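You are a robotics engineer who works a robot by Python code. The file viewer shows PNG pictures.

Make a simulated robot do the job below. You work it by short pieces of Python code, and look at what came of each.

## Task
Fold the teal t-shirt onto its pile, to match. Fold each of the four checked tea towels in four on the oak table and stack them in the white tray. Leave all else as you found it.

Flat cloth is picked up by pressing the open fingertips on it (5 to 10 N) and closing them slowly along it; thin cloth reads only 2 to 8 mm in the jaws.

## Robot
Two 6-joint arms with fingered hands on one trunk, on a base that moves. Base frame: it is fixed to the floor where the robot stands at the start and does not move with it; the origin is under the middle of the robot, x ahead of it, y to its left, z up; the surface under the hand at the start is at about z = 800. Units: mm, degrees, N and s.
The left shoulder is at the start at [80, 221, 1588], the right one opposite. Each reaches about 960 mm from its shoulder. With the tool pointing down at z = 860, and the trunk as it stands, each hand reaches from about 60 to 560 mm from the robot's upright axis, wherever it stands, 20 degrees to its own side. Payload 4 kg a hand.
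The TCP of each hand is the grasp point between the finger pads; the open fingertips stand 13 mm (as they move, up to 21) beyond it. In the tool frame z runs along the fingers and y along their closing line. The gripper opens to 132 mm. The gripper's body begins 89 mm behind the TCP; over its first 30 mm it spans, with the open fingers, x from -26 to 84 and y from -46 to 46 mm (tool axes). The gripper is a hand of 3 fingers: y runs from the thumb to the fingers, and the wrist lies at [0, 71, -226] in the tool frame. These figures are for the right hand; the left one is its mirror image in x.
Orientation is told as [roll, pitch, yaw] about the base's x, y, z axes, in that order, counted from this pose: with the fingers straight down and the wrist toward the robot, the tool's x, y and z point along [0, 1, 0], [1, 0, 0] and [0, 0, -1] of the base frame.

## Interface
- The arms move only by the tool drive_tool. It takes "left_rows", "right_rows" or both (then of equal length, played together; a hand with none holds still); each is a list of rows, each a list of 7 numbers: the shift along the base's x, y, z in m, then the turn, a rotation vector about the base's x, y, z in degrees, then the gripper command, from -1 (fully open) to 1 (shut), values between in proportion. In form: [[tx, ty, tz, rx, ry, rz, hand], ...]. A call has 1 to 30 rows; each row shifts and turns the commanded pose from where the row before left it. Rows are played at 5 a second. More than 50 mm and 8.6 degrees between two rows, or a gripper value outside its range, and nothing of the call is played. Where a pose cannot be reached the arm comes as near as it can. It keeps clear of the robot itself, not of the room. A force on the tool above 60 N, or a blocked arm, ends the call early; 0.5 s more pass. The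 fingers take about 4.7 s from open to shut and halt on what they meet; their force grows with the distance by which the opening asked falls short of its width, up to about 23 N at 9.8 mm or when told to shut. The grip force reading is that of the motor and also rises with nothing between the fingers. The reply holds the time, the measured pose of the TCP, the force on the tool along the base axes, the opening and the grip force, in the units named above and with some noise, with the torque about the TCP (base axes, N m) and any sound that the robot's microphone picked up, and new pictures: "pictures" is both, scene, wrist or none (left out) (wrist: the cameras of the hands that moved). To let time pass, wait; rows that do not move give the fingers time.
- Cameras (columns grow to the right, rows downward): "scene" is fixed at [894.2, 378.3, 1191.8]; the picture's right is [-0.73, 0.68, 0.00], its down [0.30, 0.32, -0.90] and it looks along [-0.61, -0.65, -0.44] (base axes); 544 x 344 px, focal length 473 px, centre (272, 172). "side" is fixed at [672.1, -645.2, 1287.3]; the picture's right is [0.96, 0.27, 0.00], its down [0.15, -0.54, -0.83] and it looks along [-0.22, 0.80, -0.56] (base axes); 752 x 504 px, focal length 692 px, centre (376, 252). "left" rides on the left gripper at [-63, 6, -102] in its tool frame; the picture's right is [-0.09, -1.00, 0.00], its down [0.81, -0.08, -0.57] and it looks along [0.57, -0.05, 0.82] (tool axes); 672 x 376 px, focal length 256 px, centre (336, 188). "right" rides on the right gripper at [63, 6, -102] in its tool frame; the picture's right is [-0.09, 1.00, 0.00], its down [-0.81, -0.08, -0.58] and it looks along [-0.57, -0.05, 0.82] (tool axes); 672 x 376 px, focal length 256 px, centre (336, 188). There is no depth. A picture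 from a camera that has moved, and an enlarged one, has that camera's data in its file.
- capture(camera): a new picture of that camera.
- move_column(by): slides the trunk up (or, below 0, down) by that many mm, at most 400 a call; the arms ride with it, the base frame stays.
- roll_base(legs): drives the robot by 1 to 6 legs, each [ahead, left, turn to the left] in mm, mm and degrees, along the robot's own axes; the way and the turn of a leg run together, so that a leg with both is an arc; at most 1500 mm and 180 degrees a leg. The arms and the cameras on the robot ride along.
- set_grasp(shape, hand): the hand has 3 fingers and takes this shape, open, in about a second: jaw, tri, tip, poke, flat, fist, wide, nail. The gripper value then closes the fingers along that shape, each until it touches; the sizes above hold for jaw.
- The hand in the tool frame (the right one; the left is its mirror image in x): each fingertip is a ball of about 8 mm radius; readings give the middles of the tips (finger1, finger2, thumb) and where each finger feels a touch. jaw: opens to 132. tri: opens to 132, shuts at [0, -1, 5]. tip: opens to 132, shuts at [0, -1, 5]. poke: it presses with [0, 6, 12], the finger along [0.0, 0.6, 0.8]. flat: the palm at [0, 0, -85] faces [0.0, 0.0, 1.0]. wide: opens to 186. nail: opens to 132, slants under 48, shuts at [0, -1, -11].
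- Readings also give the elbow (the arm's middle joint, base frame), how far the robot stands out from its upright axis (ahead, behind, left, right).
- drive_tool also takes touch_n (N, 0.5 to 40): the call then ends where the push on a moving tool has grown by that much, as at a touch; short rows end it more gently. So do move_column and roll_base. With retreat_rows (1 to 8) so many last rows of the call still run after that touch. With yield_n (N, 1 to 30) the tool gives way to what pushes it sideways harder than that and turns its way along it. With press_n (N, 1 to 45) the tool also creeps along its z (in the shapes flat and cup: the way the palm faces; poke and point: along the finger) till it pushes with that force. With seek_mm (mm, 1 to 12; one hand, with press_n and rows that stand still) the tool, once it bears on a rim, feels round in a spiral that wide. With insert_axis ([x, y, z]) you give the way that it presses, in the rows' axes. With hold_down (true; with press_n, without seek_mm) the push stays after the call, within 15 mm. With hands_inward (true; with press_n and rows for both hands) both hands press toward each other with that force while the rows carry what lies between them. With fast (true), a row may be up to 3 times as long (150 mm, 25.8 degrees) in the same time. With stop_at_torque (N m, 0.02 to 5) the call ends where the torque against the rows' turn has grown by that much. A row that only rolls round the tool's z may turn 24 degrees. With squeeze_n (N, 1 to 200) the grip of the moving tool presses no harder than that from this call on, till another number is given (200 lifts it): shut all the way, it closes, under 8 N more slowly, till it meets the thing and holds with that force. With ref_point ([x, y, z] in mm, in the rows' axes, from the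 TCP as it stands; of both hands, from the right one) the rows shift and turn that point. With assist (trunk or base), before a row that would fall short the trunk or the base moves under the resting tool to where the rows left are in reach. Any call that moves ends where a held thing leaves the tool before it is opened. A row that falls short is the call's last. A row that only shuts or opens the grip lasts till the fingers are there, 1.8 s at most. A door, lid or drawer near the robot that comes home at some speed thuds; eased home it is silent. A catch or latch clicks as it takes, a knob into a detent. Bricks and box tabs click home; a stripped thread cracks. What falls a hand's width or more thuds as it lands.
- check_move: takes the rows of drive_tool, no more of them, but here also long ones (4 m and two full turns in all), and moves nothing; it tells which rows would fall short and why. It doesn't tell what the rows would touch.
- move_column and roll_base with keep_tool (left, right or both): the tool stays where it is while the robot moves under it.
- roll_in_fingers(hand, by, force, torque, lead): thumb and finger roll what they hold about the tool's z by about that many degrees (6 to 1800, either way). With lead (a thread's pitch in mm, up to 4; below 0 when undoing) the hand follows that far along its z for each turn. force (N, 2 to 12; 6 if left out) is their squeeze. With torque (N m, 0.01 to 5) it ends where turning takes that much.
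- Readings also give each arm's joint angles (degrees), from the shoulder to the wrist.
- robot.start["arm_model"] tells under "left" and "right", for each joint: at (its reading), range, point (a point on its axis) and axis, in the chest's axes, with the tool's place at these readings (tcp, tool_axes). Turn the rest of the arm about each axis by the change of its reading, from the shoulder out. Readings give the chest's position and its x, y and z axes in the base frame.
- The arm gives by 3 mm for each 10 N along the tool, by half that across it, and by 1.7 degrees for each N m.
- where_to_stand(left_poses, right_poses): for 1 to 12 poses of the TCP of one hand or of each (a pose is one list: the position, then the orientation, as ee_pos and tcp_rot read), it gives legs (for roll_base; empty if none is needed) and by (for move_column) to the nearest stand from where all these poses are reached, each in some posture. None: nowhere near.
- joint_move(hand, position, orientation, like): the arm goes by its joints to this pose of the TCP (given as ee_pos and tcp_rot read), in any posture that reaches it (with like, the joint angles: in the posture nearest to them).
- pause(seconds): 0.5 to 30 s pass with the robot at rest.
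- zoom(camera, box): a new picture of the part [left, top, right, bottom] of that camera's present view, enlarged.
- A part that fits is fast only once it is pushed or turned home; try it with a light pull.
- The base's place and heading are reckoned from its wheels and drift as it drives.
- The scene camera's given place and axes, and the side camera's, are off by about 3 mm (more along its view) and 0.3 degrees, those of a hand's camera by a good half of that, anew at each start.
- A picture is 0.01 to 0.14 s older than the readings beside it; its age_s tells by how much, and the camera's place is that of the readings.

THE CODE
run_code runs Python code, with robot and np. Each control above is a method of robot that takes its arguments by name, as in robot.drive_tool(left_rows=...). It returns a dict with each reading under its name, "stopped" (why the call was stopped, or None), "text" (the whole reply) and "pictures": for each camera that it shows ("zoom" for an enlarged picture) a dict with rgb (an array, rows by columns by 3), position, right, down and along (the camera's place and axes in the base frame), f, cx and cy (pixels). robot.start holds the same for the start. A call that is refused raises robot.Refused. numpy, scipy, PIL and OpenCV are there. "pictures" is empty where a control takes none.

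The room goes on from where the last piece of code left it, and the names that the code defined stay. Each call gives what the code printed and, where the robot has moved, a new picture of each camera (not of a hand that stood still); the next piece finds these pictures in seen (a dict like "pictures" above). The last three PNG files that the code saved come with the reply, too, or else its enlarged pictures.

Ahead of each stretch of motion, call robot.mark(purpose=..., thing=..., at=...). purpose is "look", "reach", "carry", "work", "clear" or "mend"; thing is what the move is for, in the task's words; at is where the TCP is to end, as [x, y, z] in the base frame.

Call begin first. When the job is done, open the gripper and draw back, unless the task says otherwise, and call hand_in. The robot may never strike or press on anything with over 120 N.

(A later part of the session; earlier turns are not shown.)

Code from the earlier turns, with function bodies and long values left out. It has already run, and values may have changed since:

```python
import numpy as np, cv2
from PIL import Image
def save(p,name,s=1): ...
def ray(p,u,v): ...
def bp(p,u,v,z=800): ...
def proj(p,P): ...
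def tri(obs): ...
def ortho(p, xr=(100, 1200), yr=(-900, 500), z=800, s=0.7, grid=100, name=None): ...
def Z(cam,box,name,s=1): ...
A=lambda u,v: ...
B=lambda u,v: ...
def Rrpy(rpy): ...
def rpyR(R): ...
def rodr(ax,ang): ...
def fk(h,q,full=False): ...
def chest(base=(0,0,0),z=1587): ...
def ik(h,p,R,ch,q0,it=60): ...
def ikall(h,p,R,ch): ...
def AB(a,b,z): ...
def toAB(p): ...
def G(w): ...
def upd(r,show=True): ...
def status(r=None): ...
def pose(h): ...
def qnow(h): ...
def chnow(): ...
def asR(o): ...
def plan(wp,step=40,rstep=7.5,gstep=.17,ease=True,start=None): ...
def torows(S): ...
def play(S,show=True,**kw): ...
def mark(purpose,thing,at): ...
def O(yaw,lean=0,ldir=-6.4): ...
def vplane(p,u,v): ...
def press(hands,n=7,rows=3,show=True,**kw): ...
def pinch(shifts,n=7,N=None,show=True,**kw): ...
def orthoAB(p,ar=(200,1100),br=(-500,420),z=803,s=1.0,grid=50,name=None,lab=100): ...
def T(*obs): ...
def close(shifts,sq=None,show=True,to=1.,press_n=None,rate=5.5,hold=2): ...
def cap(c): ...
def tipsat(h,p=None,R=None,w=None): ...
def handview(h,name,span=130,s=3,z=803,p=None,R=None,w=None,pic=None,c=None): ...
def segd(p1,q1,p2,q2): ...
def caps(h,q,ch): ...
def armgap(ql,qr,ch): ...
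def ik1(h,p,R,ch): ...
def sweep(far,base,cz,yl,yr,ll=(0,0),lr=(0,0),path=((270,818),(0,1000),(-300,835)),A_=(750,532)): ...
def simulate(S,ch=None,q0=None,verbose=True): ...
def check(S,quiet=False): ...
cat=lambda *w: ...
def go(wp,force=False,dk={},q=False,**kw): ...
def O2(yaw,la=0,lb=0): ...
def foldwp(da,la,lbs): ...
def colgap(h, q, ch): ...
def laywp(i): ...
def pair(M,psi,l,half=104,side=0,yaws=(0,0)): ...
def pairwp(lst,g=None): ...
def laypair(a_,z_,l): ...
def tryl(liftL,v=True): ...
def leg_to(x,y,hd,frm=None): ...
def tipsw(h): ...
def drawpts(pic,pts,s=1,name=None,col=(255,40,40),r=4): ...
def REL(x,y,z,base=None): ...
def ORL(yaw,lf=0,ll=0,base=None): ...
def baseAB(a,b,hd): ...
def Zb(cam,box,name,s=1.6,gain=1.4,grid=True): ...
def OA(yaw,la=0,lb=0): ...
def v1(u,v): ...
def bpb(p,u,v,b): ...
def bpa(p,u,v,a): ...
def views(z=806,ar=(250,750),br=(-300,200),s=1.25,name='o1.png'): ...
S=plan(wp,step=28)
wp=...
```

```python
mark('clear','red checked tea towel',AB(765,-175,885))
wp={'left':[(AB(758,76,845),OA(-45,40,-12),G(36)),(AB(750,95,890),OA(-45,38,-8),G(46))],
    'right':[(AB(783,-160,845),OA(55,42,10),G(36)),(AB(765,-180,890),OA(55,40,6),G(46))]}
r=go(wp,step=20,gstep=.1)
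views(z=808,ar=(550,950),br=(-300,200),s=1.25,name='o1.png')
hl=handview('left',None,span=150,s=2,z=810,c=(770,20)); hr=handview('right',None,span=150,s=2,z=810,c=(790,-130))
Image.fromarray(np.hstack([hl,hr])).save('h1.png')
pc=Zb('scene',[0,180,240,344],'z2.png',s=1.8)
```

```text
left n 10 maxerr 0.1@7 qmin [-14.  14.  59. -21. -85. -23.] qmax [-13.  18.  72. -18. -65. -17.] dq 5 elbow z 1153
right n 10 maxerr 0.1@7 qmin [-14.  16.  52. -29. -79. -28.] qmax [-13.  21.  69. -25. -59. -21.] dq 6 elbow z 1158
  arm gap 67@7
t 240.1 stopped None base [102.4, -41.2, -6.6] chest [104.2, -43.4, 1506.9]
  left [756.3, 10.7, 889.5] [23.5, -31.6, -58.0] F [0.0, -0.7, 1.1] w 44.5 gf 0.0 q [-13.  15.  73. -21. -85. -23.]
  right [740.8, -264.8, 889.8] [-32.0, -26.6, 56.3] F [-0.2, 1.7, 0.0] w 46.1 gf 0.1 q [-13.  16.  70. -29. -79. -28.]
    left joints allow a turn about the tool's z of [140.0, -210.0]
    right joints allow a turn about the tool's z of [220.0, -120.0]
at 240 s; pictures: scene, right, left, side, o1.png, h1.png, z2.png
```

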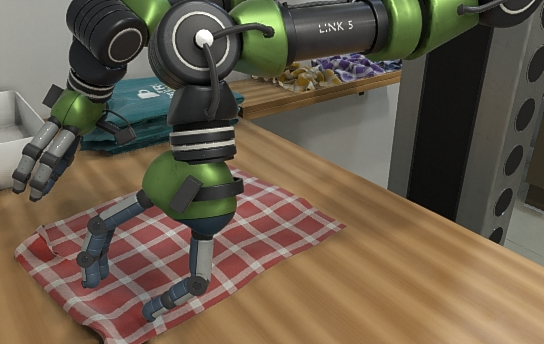

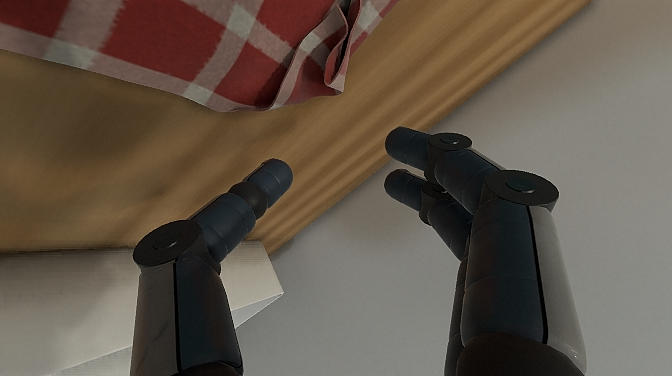

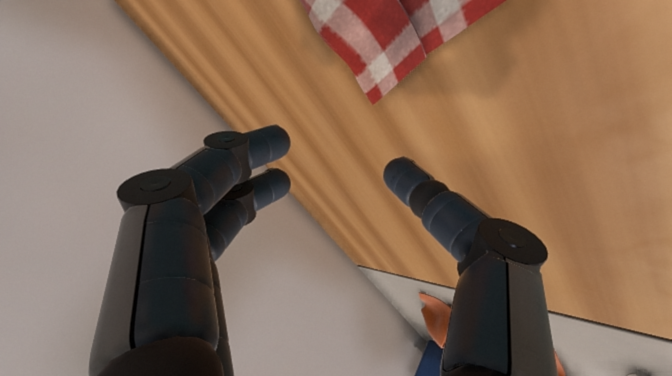

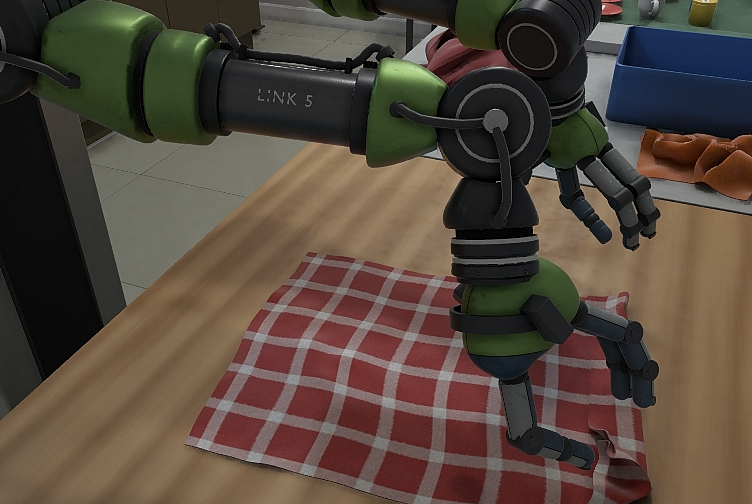

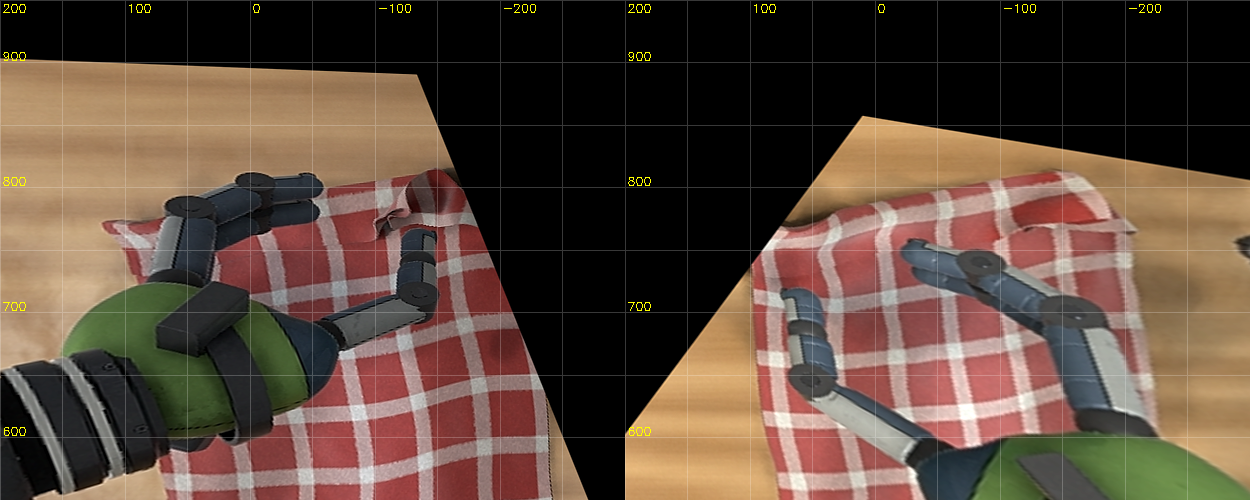

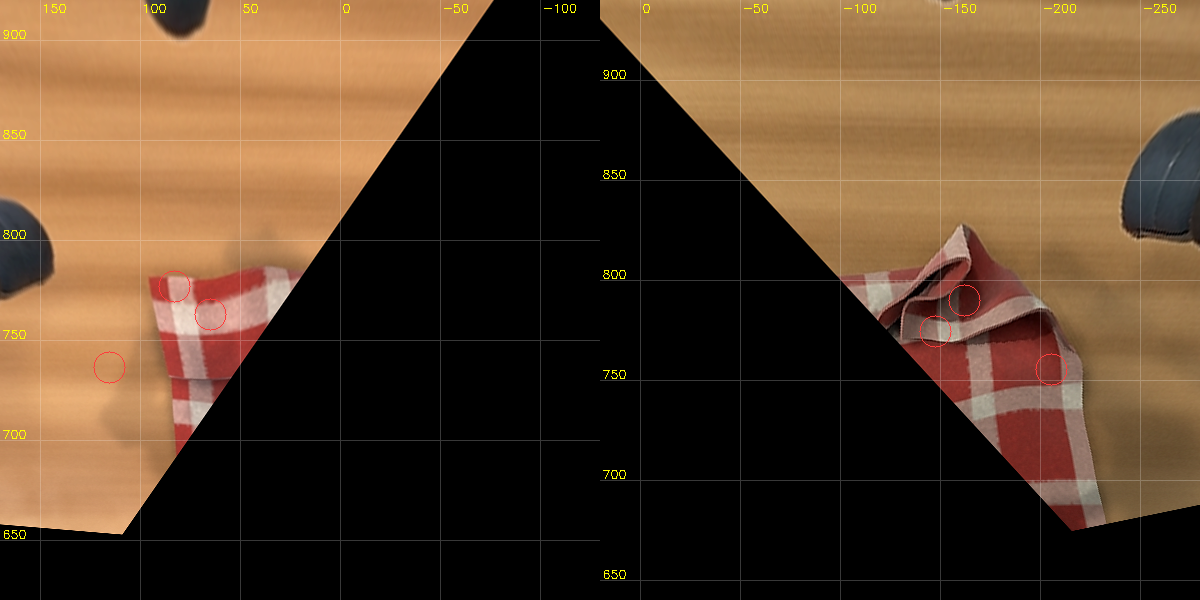

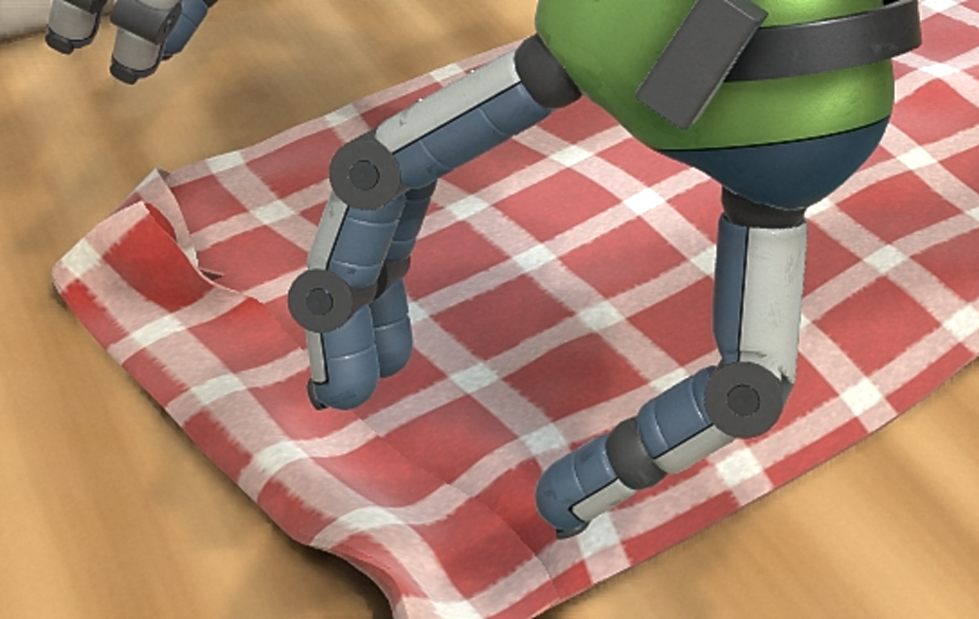

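```python
def lowz(h,ori,w):
    t=tipsat(h,np.zeros(3),ori,w); return [toAB(x).round(0) for x in t]
for lb in (-10,-5,0,5):
    print(lb,lowz('left',OA(-85,38,lb),60),lowz('right',OA(75,38,-lb),60))
for z in (1507,1460):
  for a0 in (0,50):
    ch=chest((102.4+a0,-41.2-a0*.112,-6.6),z)
    print(z,a0,[ (lambda q,e:(q.round(),round(e,1)))(*ik(h,p,asR(o),ch,qnow(h))) for h,p,o in [('left',AB(830,55,820),OA(-85,38,-5)),('right',AB(860,-195,820),OA(75,38,5))]])
```

```text
-10 [array([ 13., -37.,  12.]), array([ -6., -40.,  -3.]), array([  2.,  37., -11.])] [array([-0., 41.,  2.]), array([18., 33., 15.]), array([ -3., -36., -15.])]
-5 [array([ 14., -37.,   9.]), array([ -5., -40.,  -6.]), array([ 1., 38., -8.])] [array([ 1., 41., -2.]), array([19., 34., 12.]), array([ -4., -37., -12.])]
0 [array([ 15., -37.,   5.]), array([ -4., -39.,  -9.]), array([-0., 39., -5.])] [array([ 2., 40., -5.]), array([20., 34.,  9.]), array([ -5., -38.,  -9.])]
5 [array([ 16., -37.,   2.]), array([ -3., -39., -12.]), array([-1., 39., -2.])] [array([ 3., 40., -8.]), array([21., 34.,  7.]), array([ -7., -38.,  -6.])]
1507 0 [(array([-20.,  45.,   5., -60., -51., -12.]), 19.9), (array([-11.,  33.,  30., -45., -54., -28.]), 23.2)]
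1507 50 [(array([-22.,  27.,  37., -53., -62., -24.]), 0.0), (array([-12.,  30.,  33., -47., -57., -26.]), 0.0)]
1460 0 [(array([-20.,  33.,  35., -51., -63., -29.]), 0.0), (array([-11.,  38.,  27., -46., -58., -28.]), 0.1)]
1460 50 [(array([-22.,  21.,  55., -48., -70., -34.]), 0.0), (array([-12.,  24.,  52., -42., -66., -36.]), 0.0)]
at 240 s; pictures: none, as the robot has not moved
```

```python
def thumb(pt,ori,w=60):
    R=asR(ori); return (np.array(pt,float)-R@np.array([0,-(w/2+9),4]),ori,G(w))
mark('work','red checked tea towel',AB(875,-195,845))
upd(robot.roll_base(legs=[[65,0,0]],keep_tool='both'))
oL=OA(-22,36,-14); oR=OA(18,36,16)
wp={'left':[thumb(AB(712,66,845),oL),thumb(AB(714,62,818),oL),thumb(AB(765,62,817),oL),thumb(AB(822,68,816),oL)],
    'right':[thumb(AB(728,-135,845),oR),thumb(AB(738,-128,818),oR),thumb(AB(792,-158,816),oR),thumb(AB(850,-200,816),oR)]}
r=go(wp,step=20)
views(z=806,ar=(550,950),br=(-300,200),s=1.25,name='o1.png')
hl=handview('left',None,span=150,s=2,z=806,c=(820,20)); hr=handview('right',None,span=150,s=2,z=806,c=(840,-150))
Image.fromarray(np.hstack([hl,hr])).save('h1.png')
pc=Zb('scene',[0,180,240,344],'z2.png',s=1.8)
```

```text
t 242.3 stopped None base [165.6, -51.2, -6.8] chest [169.3, -51.5, 1506.9]
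  left [756.8, 9.5, 890.0] [23.5, -31.6, -58.1] F [0.3, -0.6, 1.0] w 44.5 gf 0.0 q [-15.   5.  86. -21. -89. -22.]
  right [742.2, -266.0, 890.1] [-32.1, -26.7, 56.3] F [0.4, 1.5, 0.4] w 46.1 gf 0.2 q [-16.   5.  84. -29. -83. -27.]
left n 15 maxerr 0.1@1 qmin [-16.   5.  47. -21. -91. -22.] qmax [-11.  27.  86.  -1. -76.  -7.] dq 5 elbow z 1137
right n 15 maxerr 0.1@14 qmin [-15.   6.  34. -29. -90. -28.] qmax [ -2.  35.  83.   4. -71.  -8.] dq 7 elbow z 1138
  arm gap 53@8
t 246.7 stopped None base [165.5, -51.2, -6.8] chest [171.3, -52.0, 1506.9]
  left [849.1, -38.3, 843.0] [0.8, -38.6, -28.9] F [-0.8, -0.2, 1.3] w 58.9 gf 0.1 q [-11.  26.  49.  -1. -77. -10.]
  right [849.9, -288.9, 843.8] [5.0, -39.1, 9.8] F [0.0, 1.4, 0.4] w 59.4 gf 0.2 q [ -2.  33.  38.   4. -73. -18.]
    left joints allow a turn about the tool's z of [140.0, -180.0]
    right joints allow a turn about the tool's z of [200.0, -130.0]
at 247 s; pictures: scene, right, left, side, o1.png, h1.png, z2.png
```

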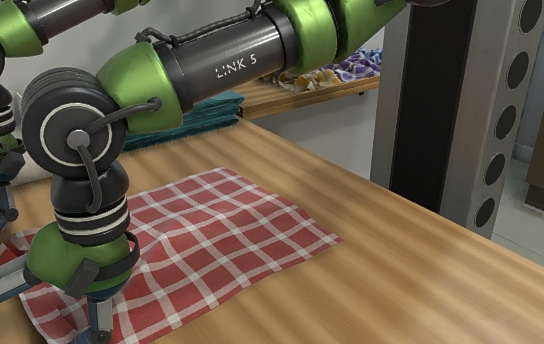

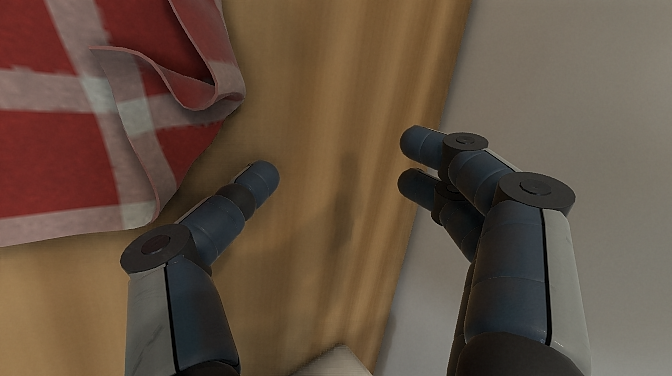

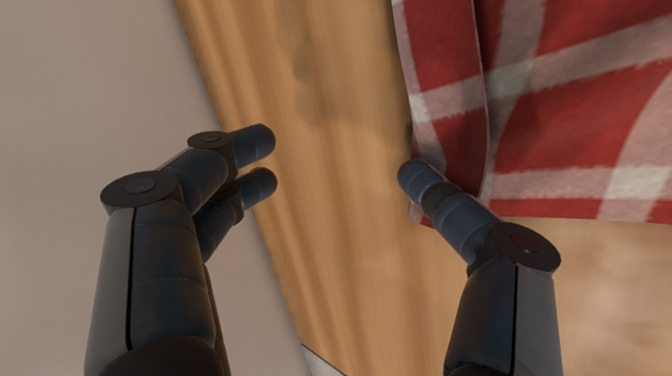

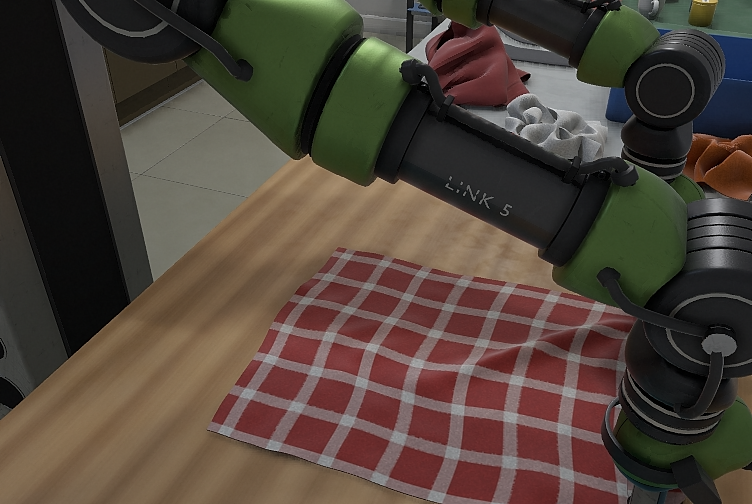

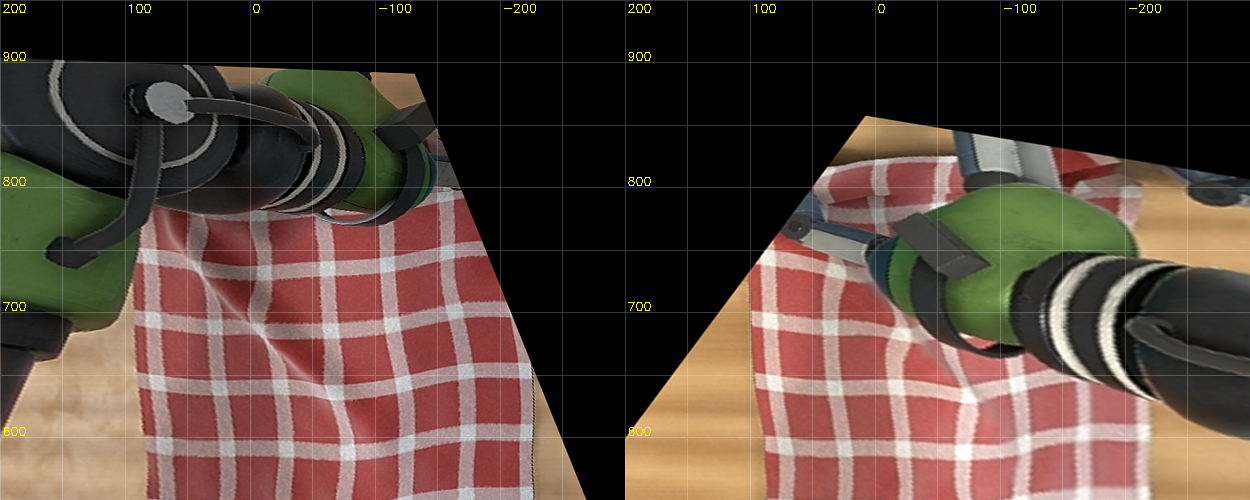

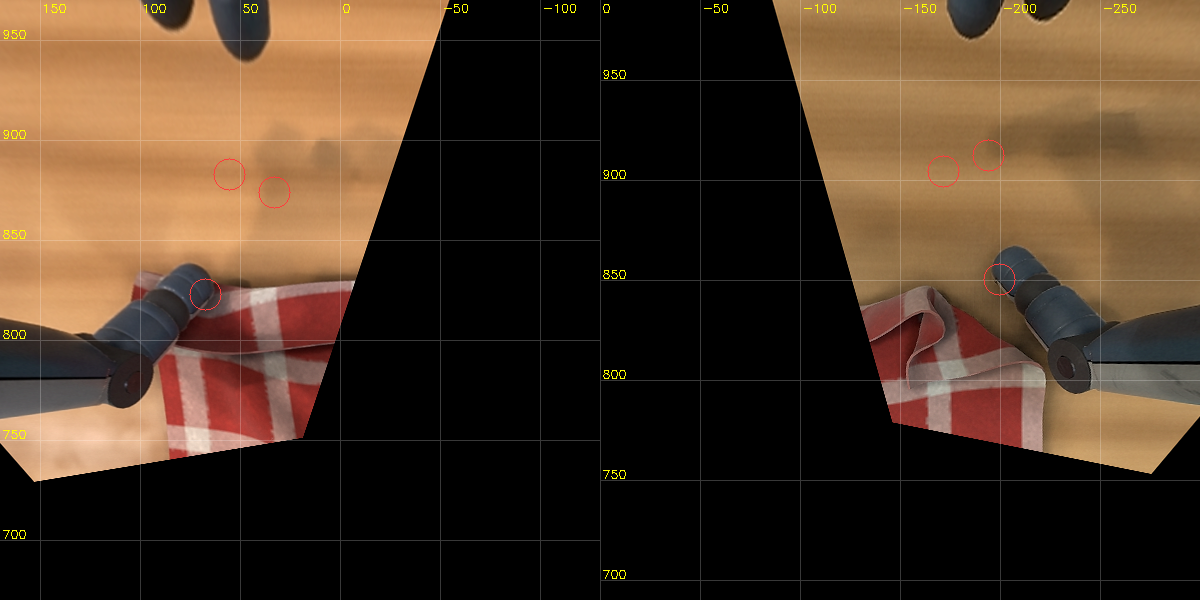

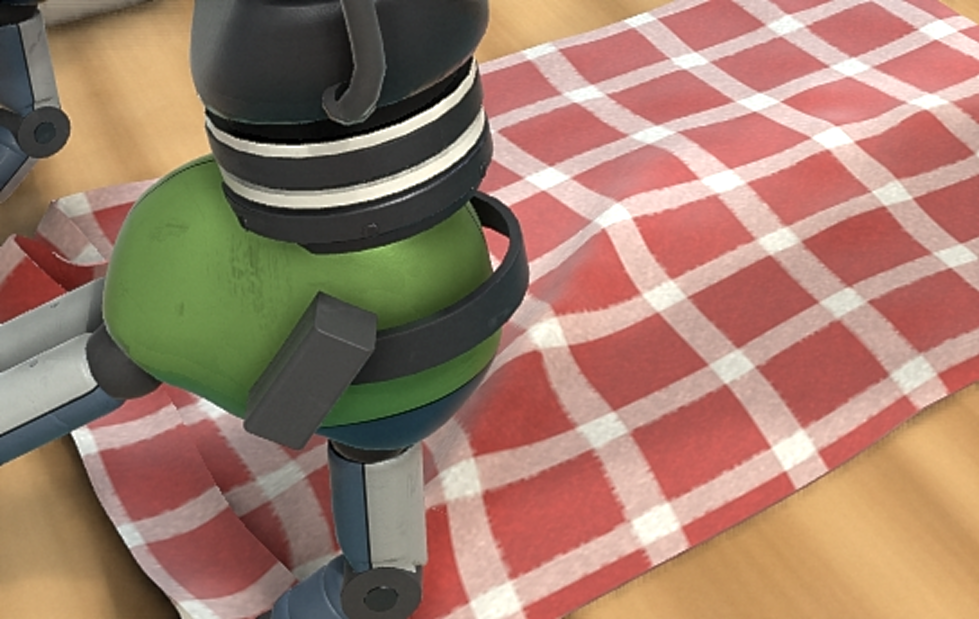

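```python
pr0=Zb('right',[40,0,340,260],'z1.png',s=1.5,gain=1.5)
mark('reach','red checked tea towel',AB(790,-172,865))
wp={'left':[thumb(AB(818,72,845),oL),thumb(AB(760,80,838),oL)],
    'right':[thumb(AB(840,-198,850),oR),thumb(AB(765,-175,842),oR)]}
r=go(wp,step=25,q=True)
pr1=Zb('right',[120,0,420,260],'z2.png',s=1.5,gain=1.5)
pl1=Zb('left',[250,0,550,260],'z3.png',s=1.5,gain=1.5)
```

```text
t 248.5 stopped None base [165.5, -51.2, -6.8] chest [170.7, -51.9, 1506.9]
  left [789.5, -18.8, 866.0] [0.8, -38.6, -28.4] F [-0.5, -0.4, 1.2] w 58.9 gf 0.1 q [-11.  13.  73.  -1. -87. -10.]
  right [768.6, -254.9, 869.8] [5.0, -39.1, 9.8] F [0.0, 1.3, 0.7] w 59.4 gf 0.0 q [ -6.  14.  72.   4. -88. -14.]
    left joints allow a turn about the tool's z of [150.0, -190.0]
    right joints allow a turn about the tool's z of [190.0, -150.0]
at 249 s; pictures: scene, right, left, side, z1.png, z2.png, z3.png
```

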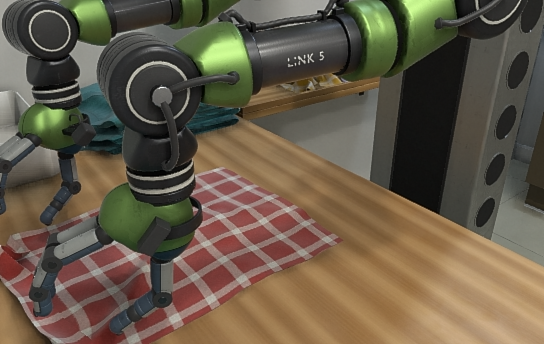

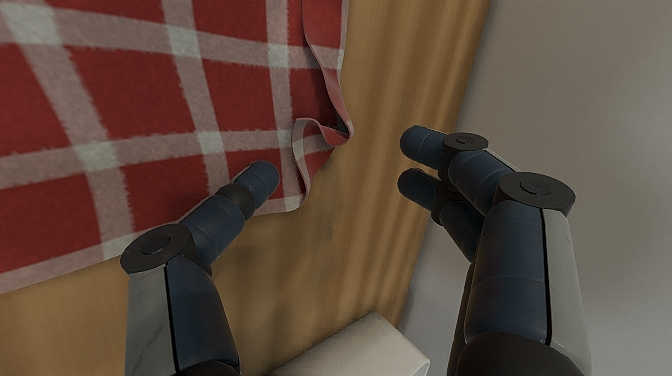

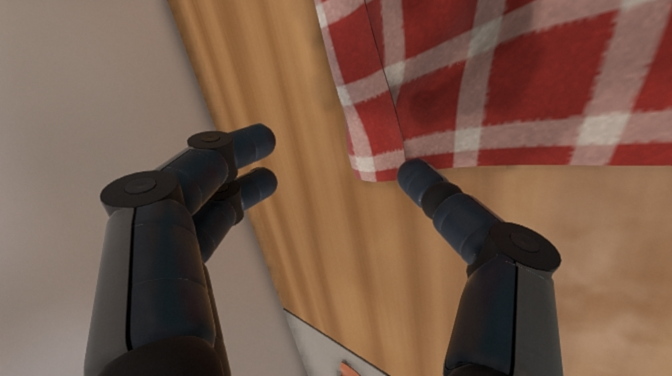

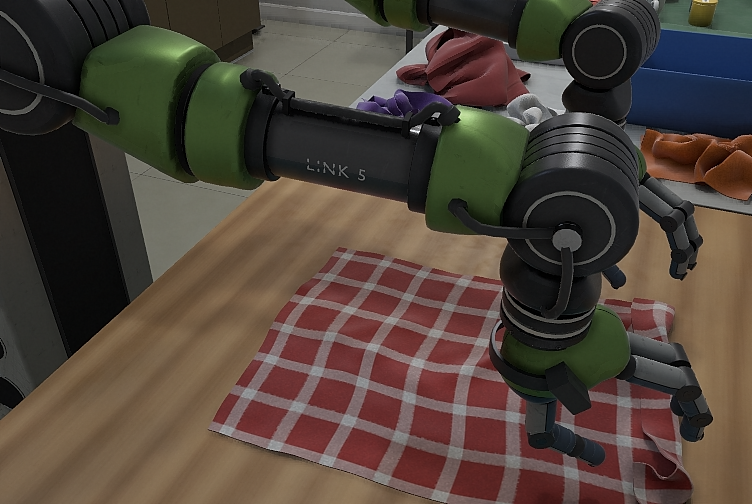

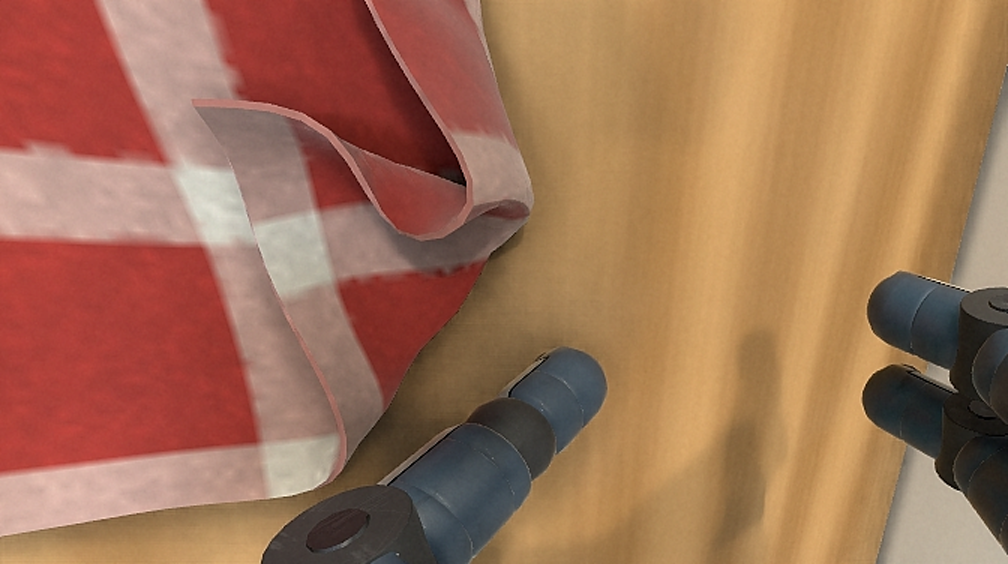

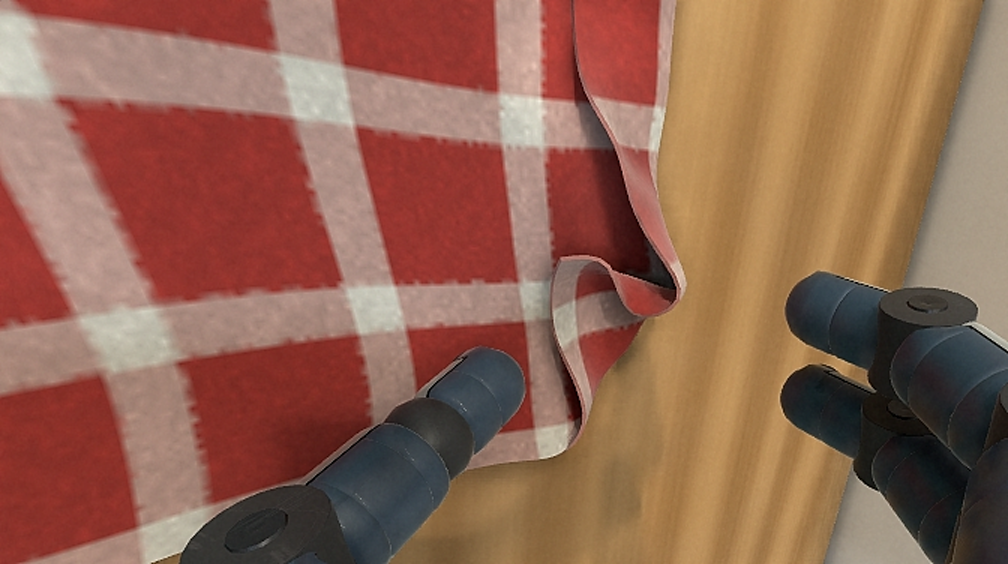

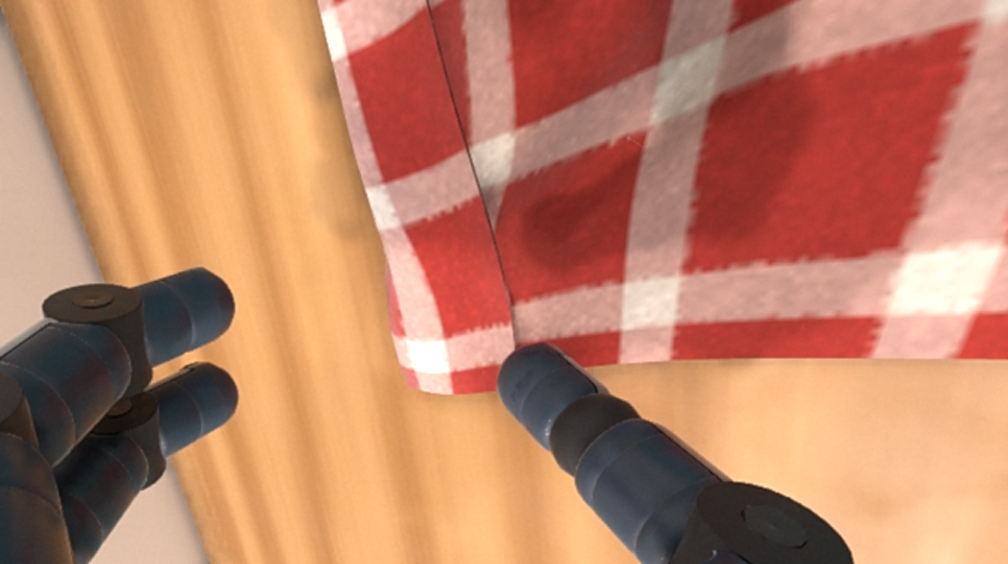

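```python
print('corner',T((pr0,193,103),(pr1,560,258)))
print('white sq',T((pr0,292,252),(pr1,565,320)))
print('side edge at stripe',T((pr0,258,228),(pr1,553,305)),T((pr0,285,300),(pr1,558,345)))
print('side edge low',T((pr0,343,437),(pr1,580,420)))
print('end edge',T((pr0,302,117),(pr1,607,262)),T((pr0,425,238),(pr1,645,316)),T((pr0,447,135),(pr1,616,148)))
for p in [(430,0),(495,235),(513,330),(405,385),(445,394),(600,365),(1000,358)]: print(p,toAB(bp(pl1,*p,807)).round())
ps=Zb('side',[600,410,740,504],'z3.png',s=1.4)
pc=Zb('scene',[0,220,90,300],'z2.png',s=1.8)
```

```text
corner (array([ 796.5, -152.8,  820.2]), [(2.3, -18.6), (-2.5, 8.5)])
white sq (array([ 805.1, -172.5,  811.8]), [(1.4, -16.1), (-1.5, 8.5)])
side edge at stripe (array([ 801.3, -168.7,  810.4]), [(1.4, -19.9), (-1.8, 10.3)]) (array([ 803.2, -180.3,  812.2]), [(0.8, -16.2), (-1.0, 8.7)])
side edge low (array([ 808.1, -202.4,  821.7]), [(-0.6, -14.8), (0.4, 8.1)])
end edge (array([ 807.8, -152.5,  826.4]), [(3.1, -18.3), (-2.9, 8.5)]) (array([ 821.4, -167.2,  829.9]), [(2.5, -15.5), (-2.0, 8.0)]) (array([ 831.2, -135.3,  795.7]), [(-15.0, -100.9), (-1.3, 57.4)])
(430, 0) [794.  -5. 807.]
(495, 235) [784.  53. 807.]
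(513, 330) [782.  80. 807.]
(405, 385) [825. 100. 807.]
(445, 394) [809. 102. 807.]
(600, 365) [758.  89. 807.]
(1000, 358) [688.  85. 807.]
at 249 s; pictures: z3.png, z2.png
```

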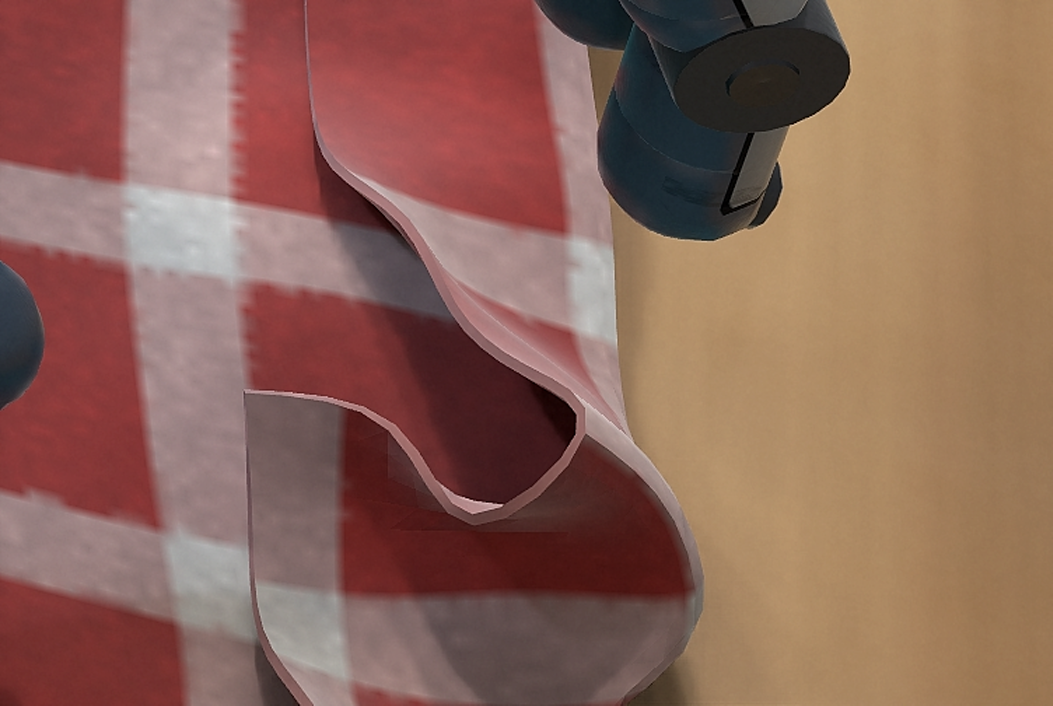

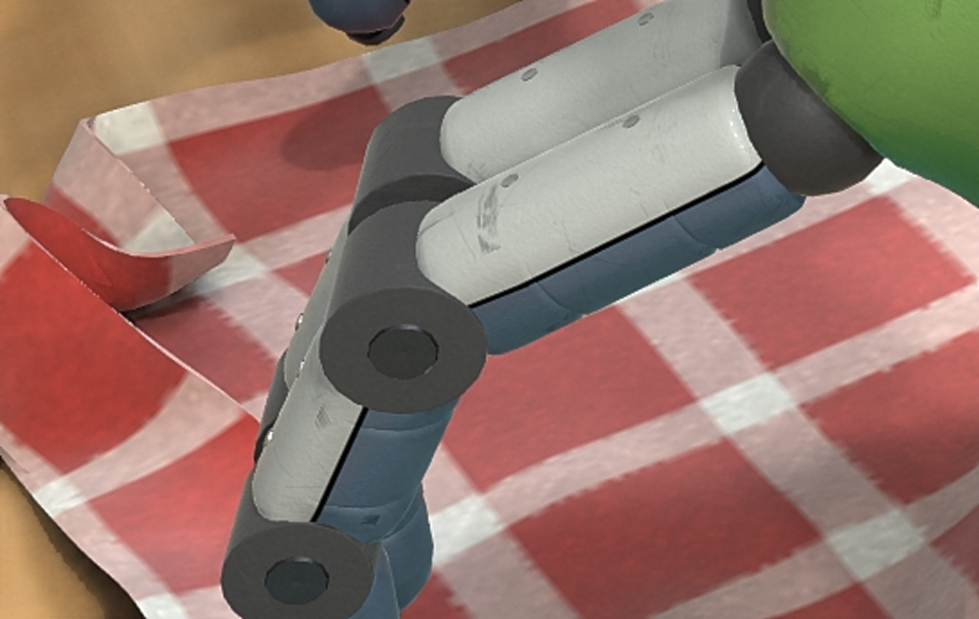

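```python
oR2=OA(88,23,4)
mark('reach','red checked tea towel',AB(806,-162,823))
r=go({'right':[(AB(800,-166,858),OA(75,26,6),G(36)),(AB(805,-162,840),oR2,G(32)),(AB(806,-162,823),oR2,G(32))]},step=16)
print([toAB(t).round() for t in tipsat('right')])
ps=Zb('side',[600,410,740,504],'z3.png',s=1.4)
pr=Zb('right',[230,60,450,230],'z1.png',s=1.5,gain=1.6)
pc=Zb('scene',[0,220,90,300],'z2.png',s=1.6)
```

```text
right n 12 maxerr 0.2@1 qmin [-18.  14.  50. -43. -88. -50.] qmax [ -6.  22.  72.   4. -71. -14.] dq 5 elbow z 1153
  arm gap 63@12
t 251.5 stopped None base [165.5, -51.2, -6.8] chest [170.4, -51.5, 1506.9]
  left [788.8, -18.1, 865.7] [0.8, -38.6, -28.4] F [-0.1, -1.0, 1.2] w 58.9 gf 0.0 q [-11.  13.  73.  -1. -87. -10.]
  right [781.8, -250.5, 823.7] [-23.1, -4.7, 82.9] F [0.1, 1.0, 0.3] w 32.6 gf 0.1 q [-18.  21.  53. -43. -72. -49.]
    right joints allow a turn about the tool's z of [240.0, -90.0]
[array([ 796., -136.,  816.]), array([ 818., -137.,  826.]), array([ 806., -187.,  818.])]
at 252 s; pictures: scene, right, side, z3.png, z1.png, z2.png
```

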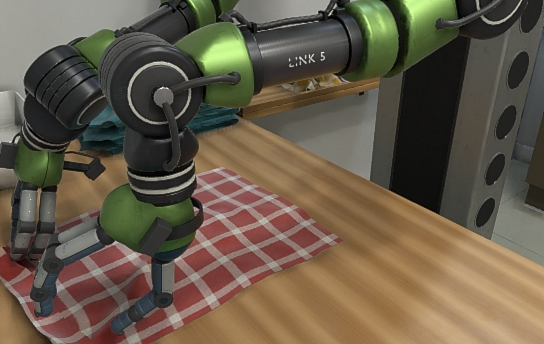

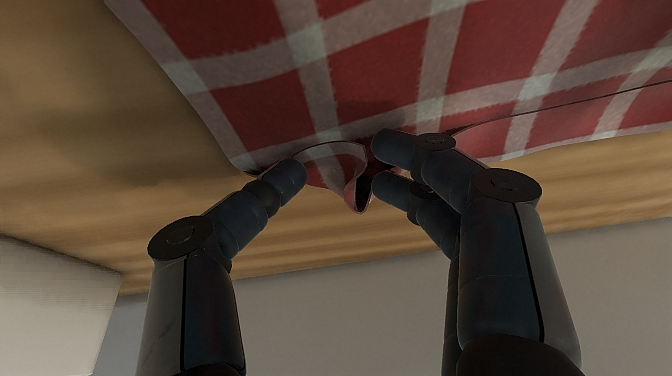

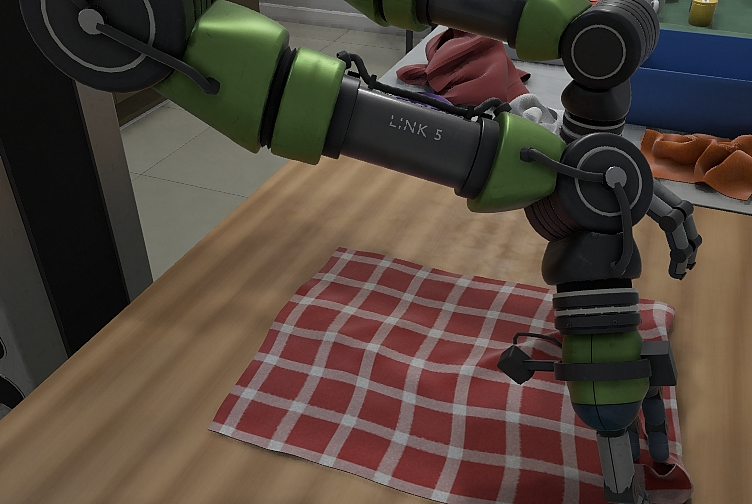

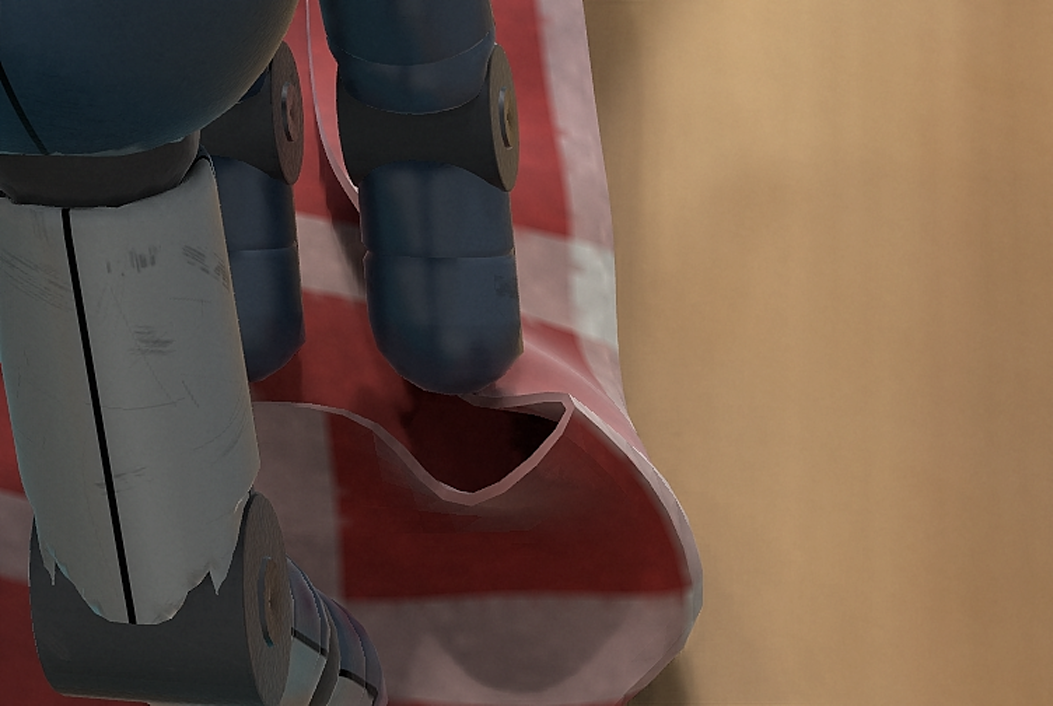

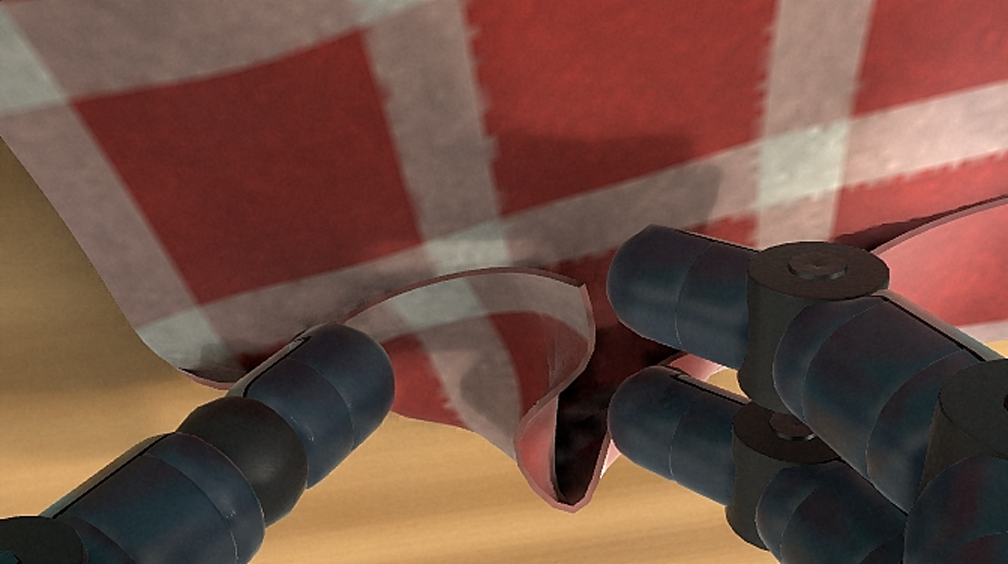

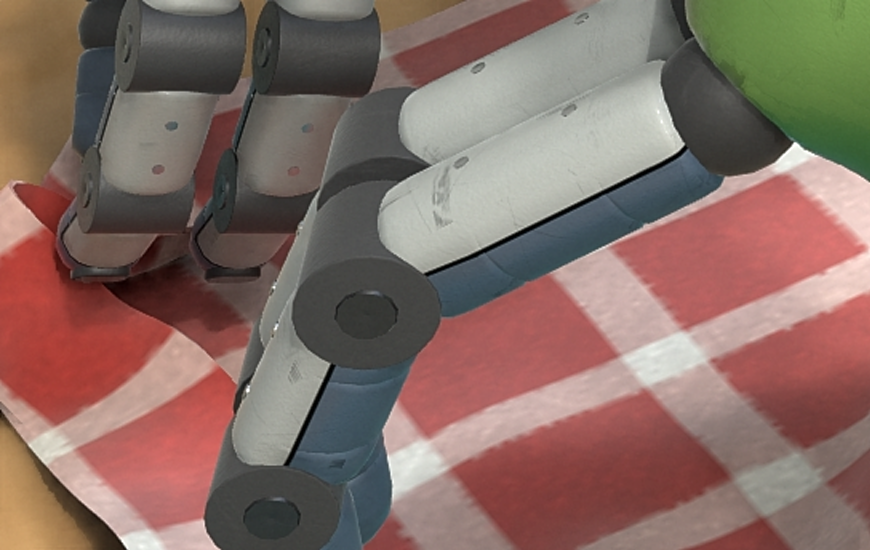

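```python
r=close({'right':AB(2,-4,0)-AB(0,0,0)+np.array([0,0,-1.8])},sq=11,rate=6)
pr=Zb('right',[230,60,450,230],'z1.png',s=1.5,gain=1.6)
ps=Zb('side',[600,410,740,504],'z3.png',s=1.4)
```

```text
(stop while closing) [20.0]
t 254.9 stopped None base [165.5, -51.2, -6.8] chest [170.4, -51.5, 1506.9]
  left [788.7, -18.0, 865.7] [0.8, -38.6, -28.4] F [-0.3, -1.2, 1.0] w 58.9 gf 0.0 q [-11.  13.  73.  -1. -87. -10.]
  right [783.6, -254.4, 821.7] [-23.1, -4.8, 82.9] F [0.4, 1.2, 0.8] w 3.8 gf 10.8 q [-17.  21.  52. -43. -71. -49.]
    left_mean force [-0.31, -1.03, 1.21]
    right_mean force [0.04, 0.95, 0.7]
    right joints allow a turn about the tool's z of [240.0, -90.0]
  tips right [[12.5, 6.2, 3.9], [-12.3, 4.5, 3.7], [-0.1, -4.2, 1.1]]
at 255 s; pictures: scene, right, side, z1.png, z3.png
```

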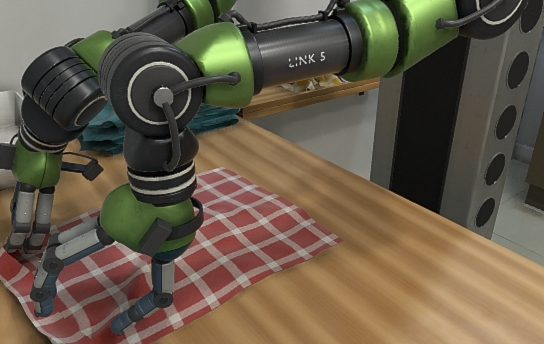

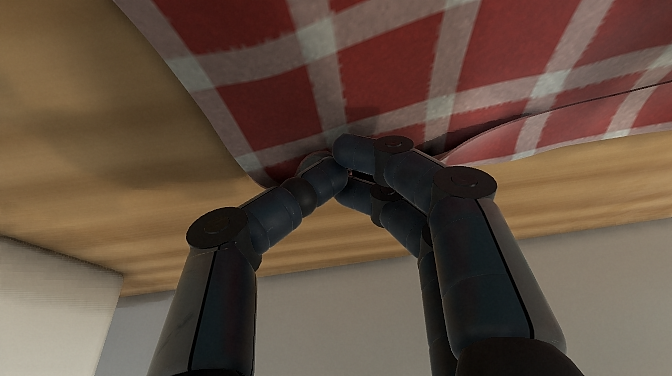

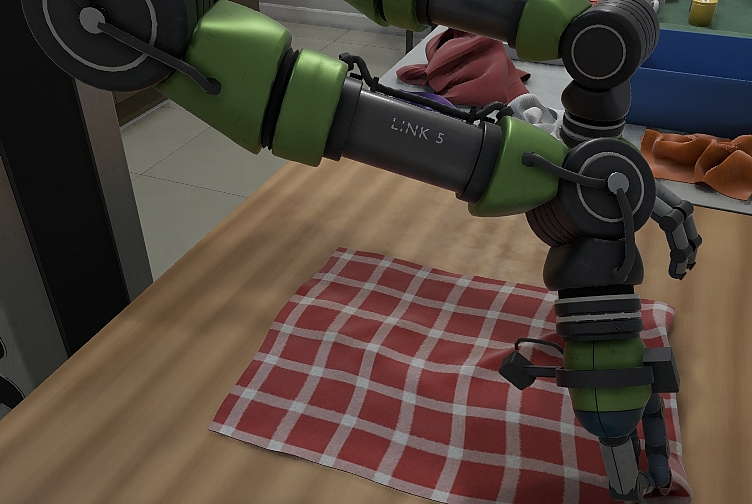

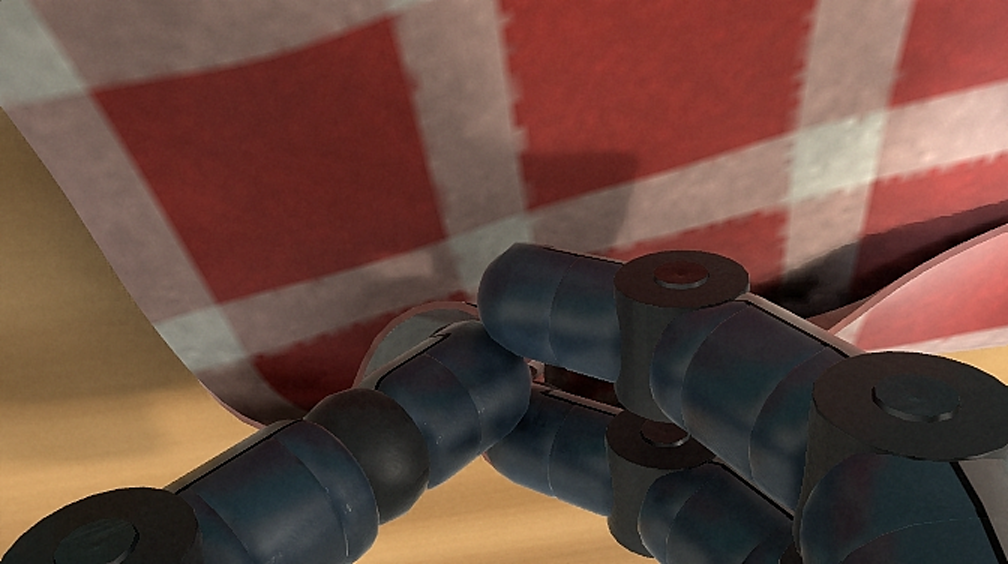

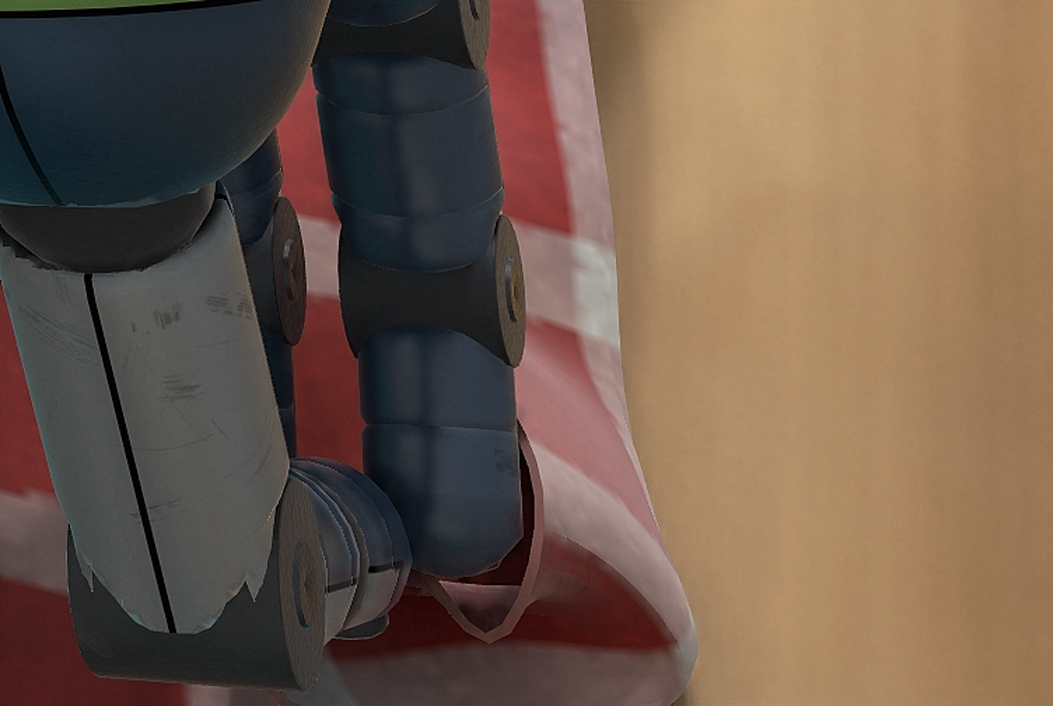

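```python
mark('mend','red checked tea towel',AB(830,-155,845))
oR=OA(18,36,16)
wp={'left':[thumb(AB(720,40,850),oL),thumb(AB(668,-10,835),oL),thumb(AB(660,-15,815),oL)],
    'right':[(AB(806,-166,845),OA(75,26,6),G(20)),thumb(AB(790,-165,840),OA(40,34,14),50),thumb(AB(795,-160,838),oR)]}
r=go(wp,step=22)
r=press(['left'],6,rows=4,hold_down=True)
print([toAB(t).round(1) for t in tipsat('left')])
ps=Zb('side',[600,410,740,504],'z3.png',s=1.4)
pr=Zb('right',[120,0,420,260],'z1.png',s=1.5,gain=1.5)
handview('right','h1.png',span=90,s=4,z=812,c=(805,-160))
```

```text
left n 12 maxerr 0.1@8 qmin [-27.   4.  72.  -1. -91. -10.] qmax [-11.  13.  84.  -0. -86.   6.] dq 4 elbow z 1135
right n 12 maxerr 0.2@1 qmin [-17.  18.  50. -43. -84. -49.] qmax [ -7.  22.  65.   4. -70. -13.] dq 5 elbow z 1162
  arm gap 45@9
t 258.0 stopped None base [165.5, -51.2, -6.8] chest [170.1, -52.0, 1506.9]
  left [678.8, -102.0, 842.4] [0.9, -38.6, -28.8] F [-0.2, -0.6, 1.9] w 58.9 gf 0.0 q [-27.   3.  81.  -1. -86.   6.]
  right [799.2, -243.4, 866.1] [4.7, -38.9, 10.1] F [-1.0, 1.6, 0.1] w 59.2 gf 0.1 q [ -7.  19.  64.   3. -85. -13.]
    left joints allow a turn about the tool's z of [170.0, -150.0]
    right joints allow a turn about the tool's z of [190.0, -150.0]
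t 259.2 stopped None base [165.5, -51.2, -6.8] chest [170.0, -52.0, 1506.9]
  left [680.7, -103.0, 840.2] [0.8, -38.6, -28.8] F [-0.7, -0.4, 1.7] w 58.9 gf 0.0 q [-27.   4.  80.  -1. -85.   6.]
  right [799.2, -243.3, 866.2] [4.7, -38.9, 10.1] F [-0.8, 1.9, 0.4] w 59.2 gf 0.2 q [ -7.  19.  64.   3. -85. -13.]
    left_mean force [-0.37, -0.42, 1.67]
    left_still pressing with 6
    right_mean force [-0.69, 1.5, 0.31]
    left joints allow a turn about the tool's z of [170.0, -150.0]
[array([722.7, -27.8, 860.1]), array([713.8, -50. , 859.8]), array([662.5, -15.9, 813.1])]
at 259 s; pictures: scene, right, left, side, z3.png, z1.png, h1.png
```

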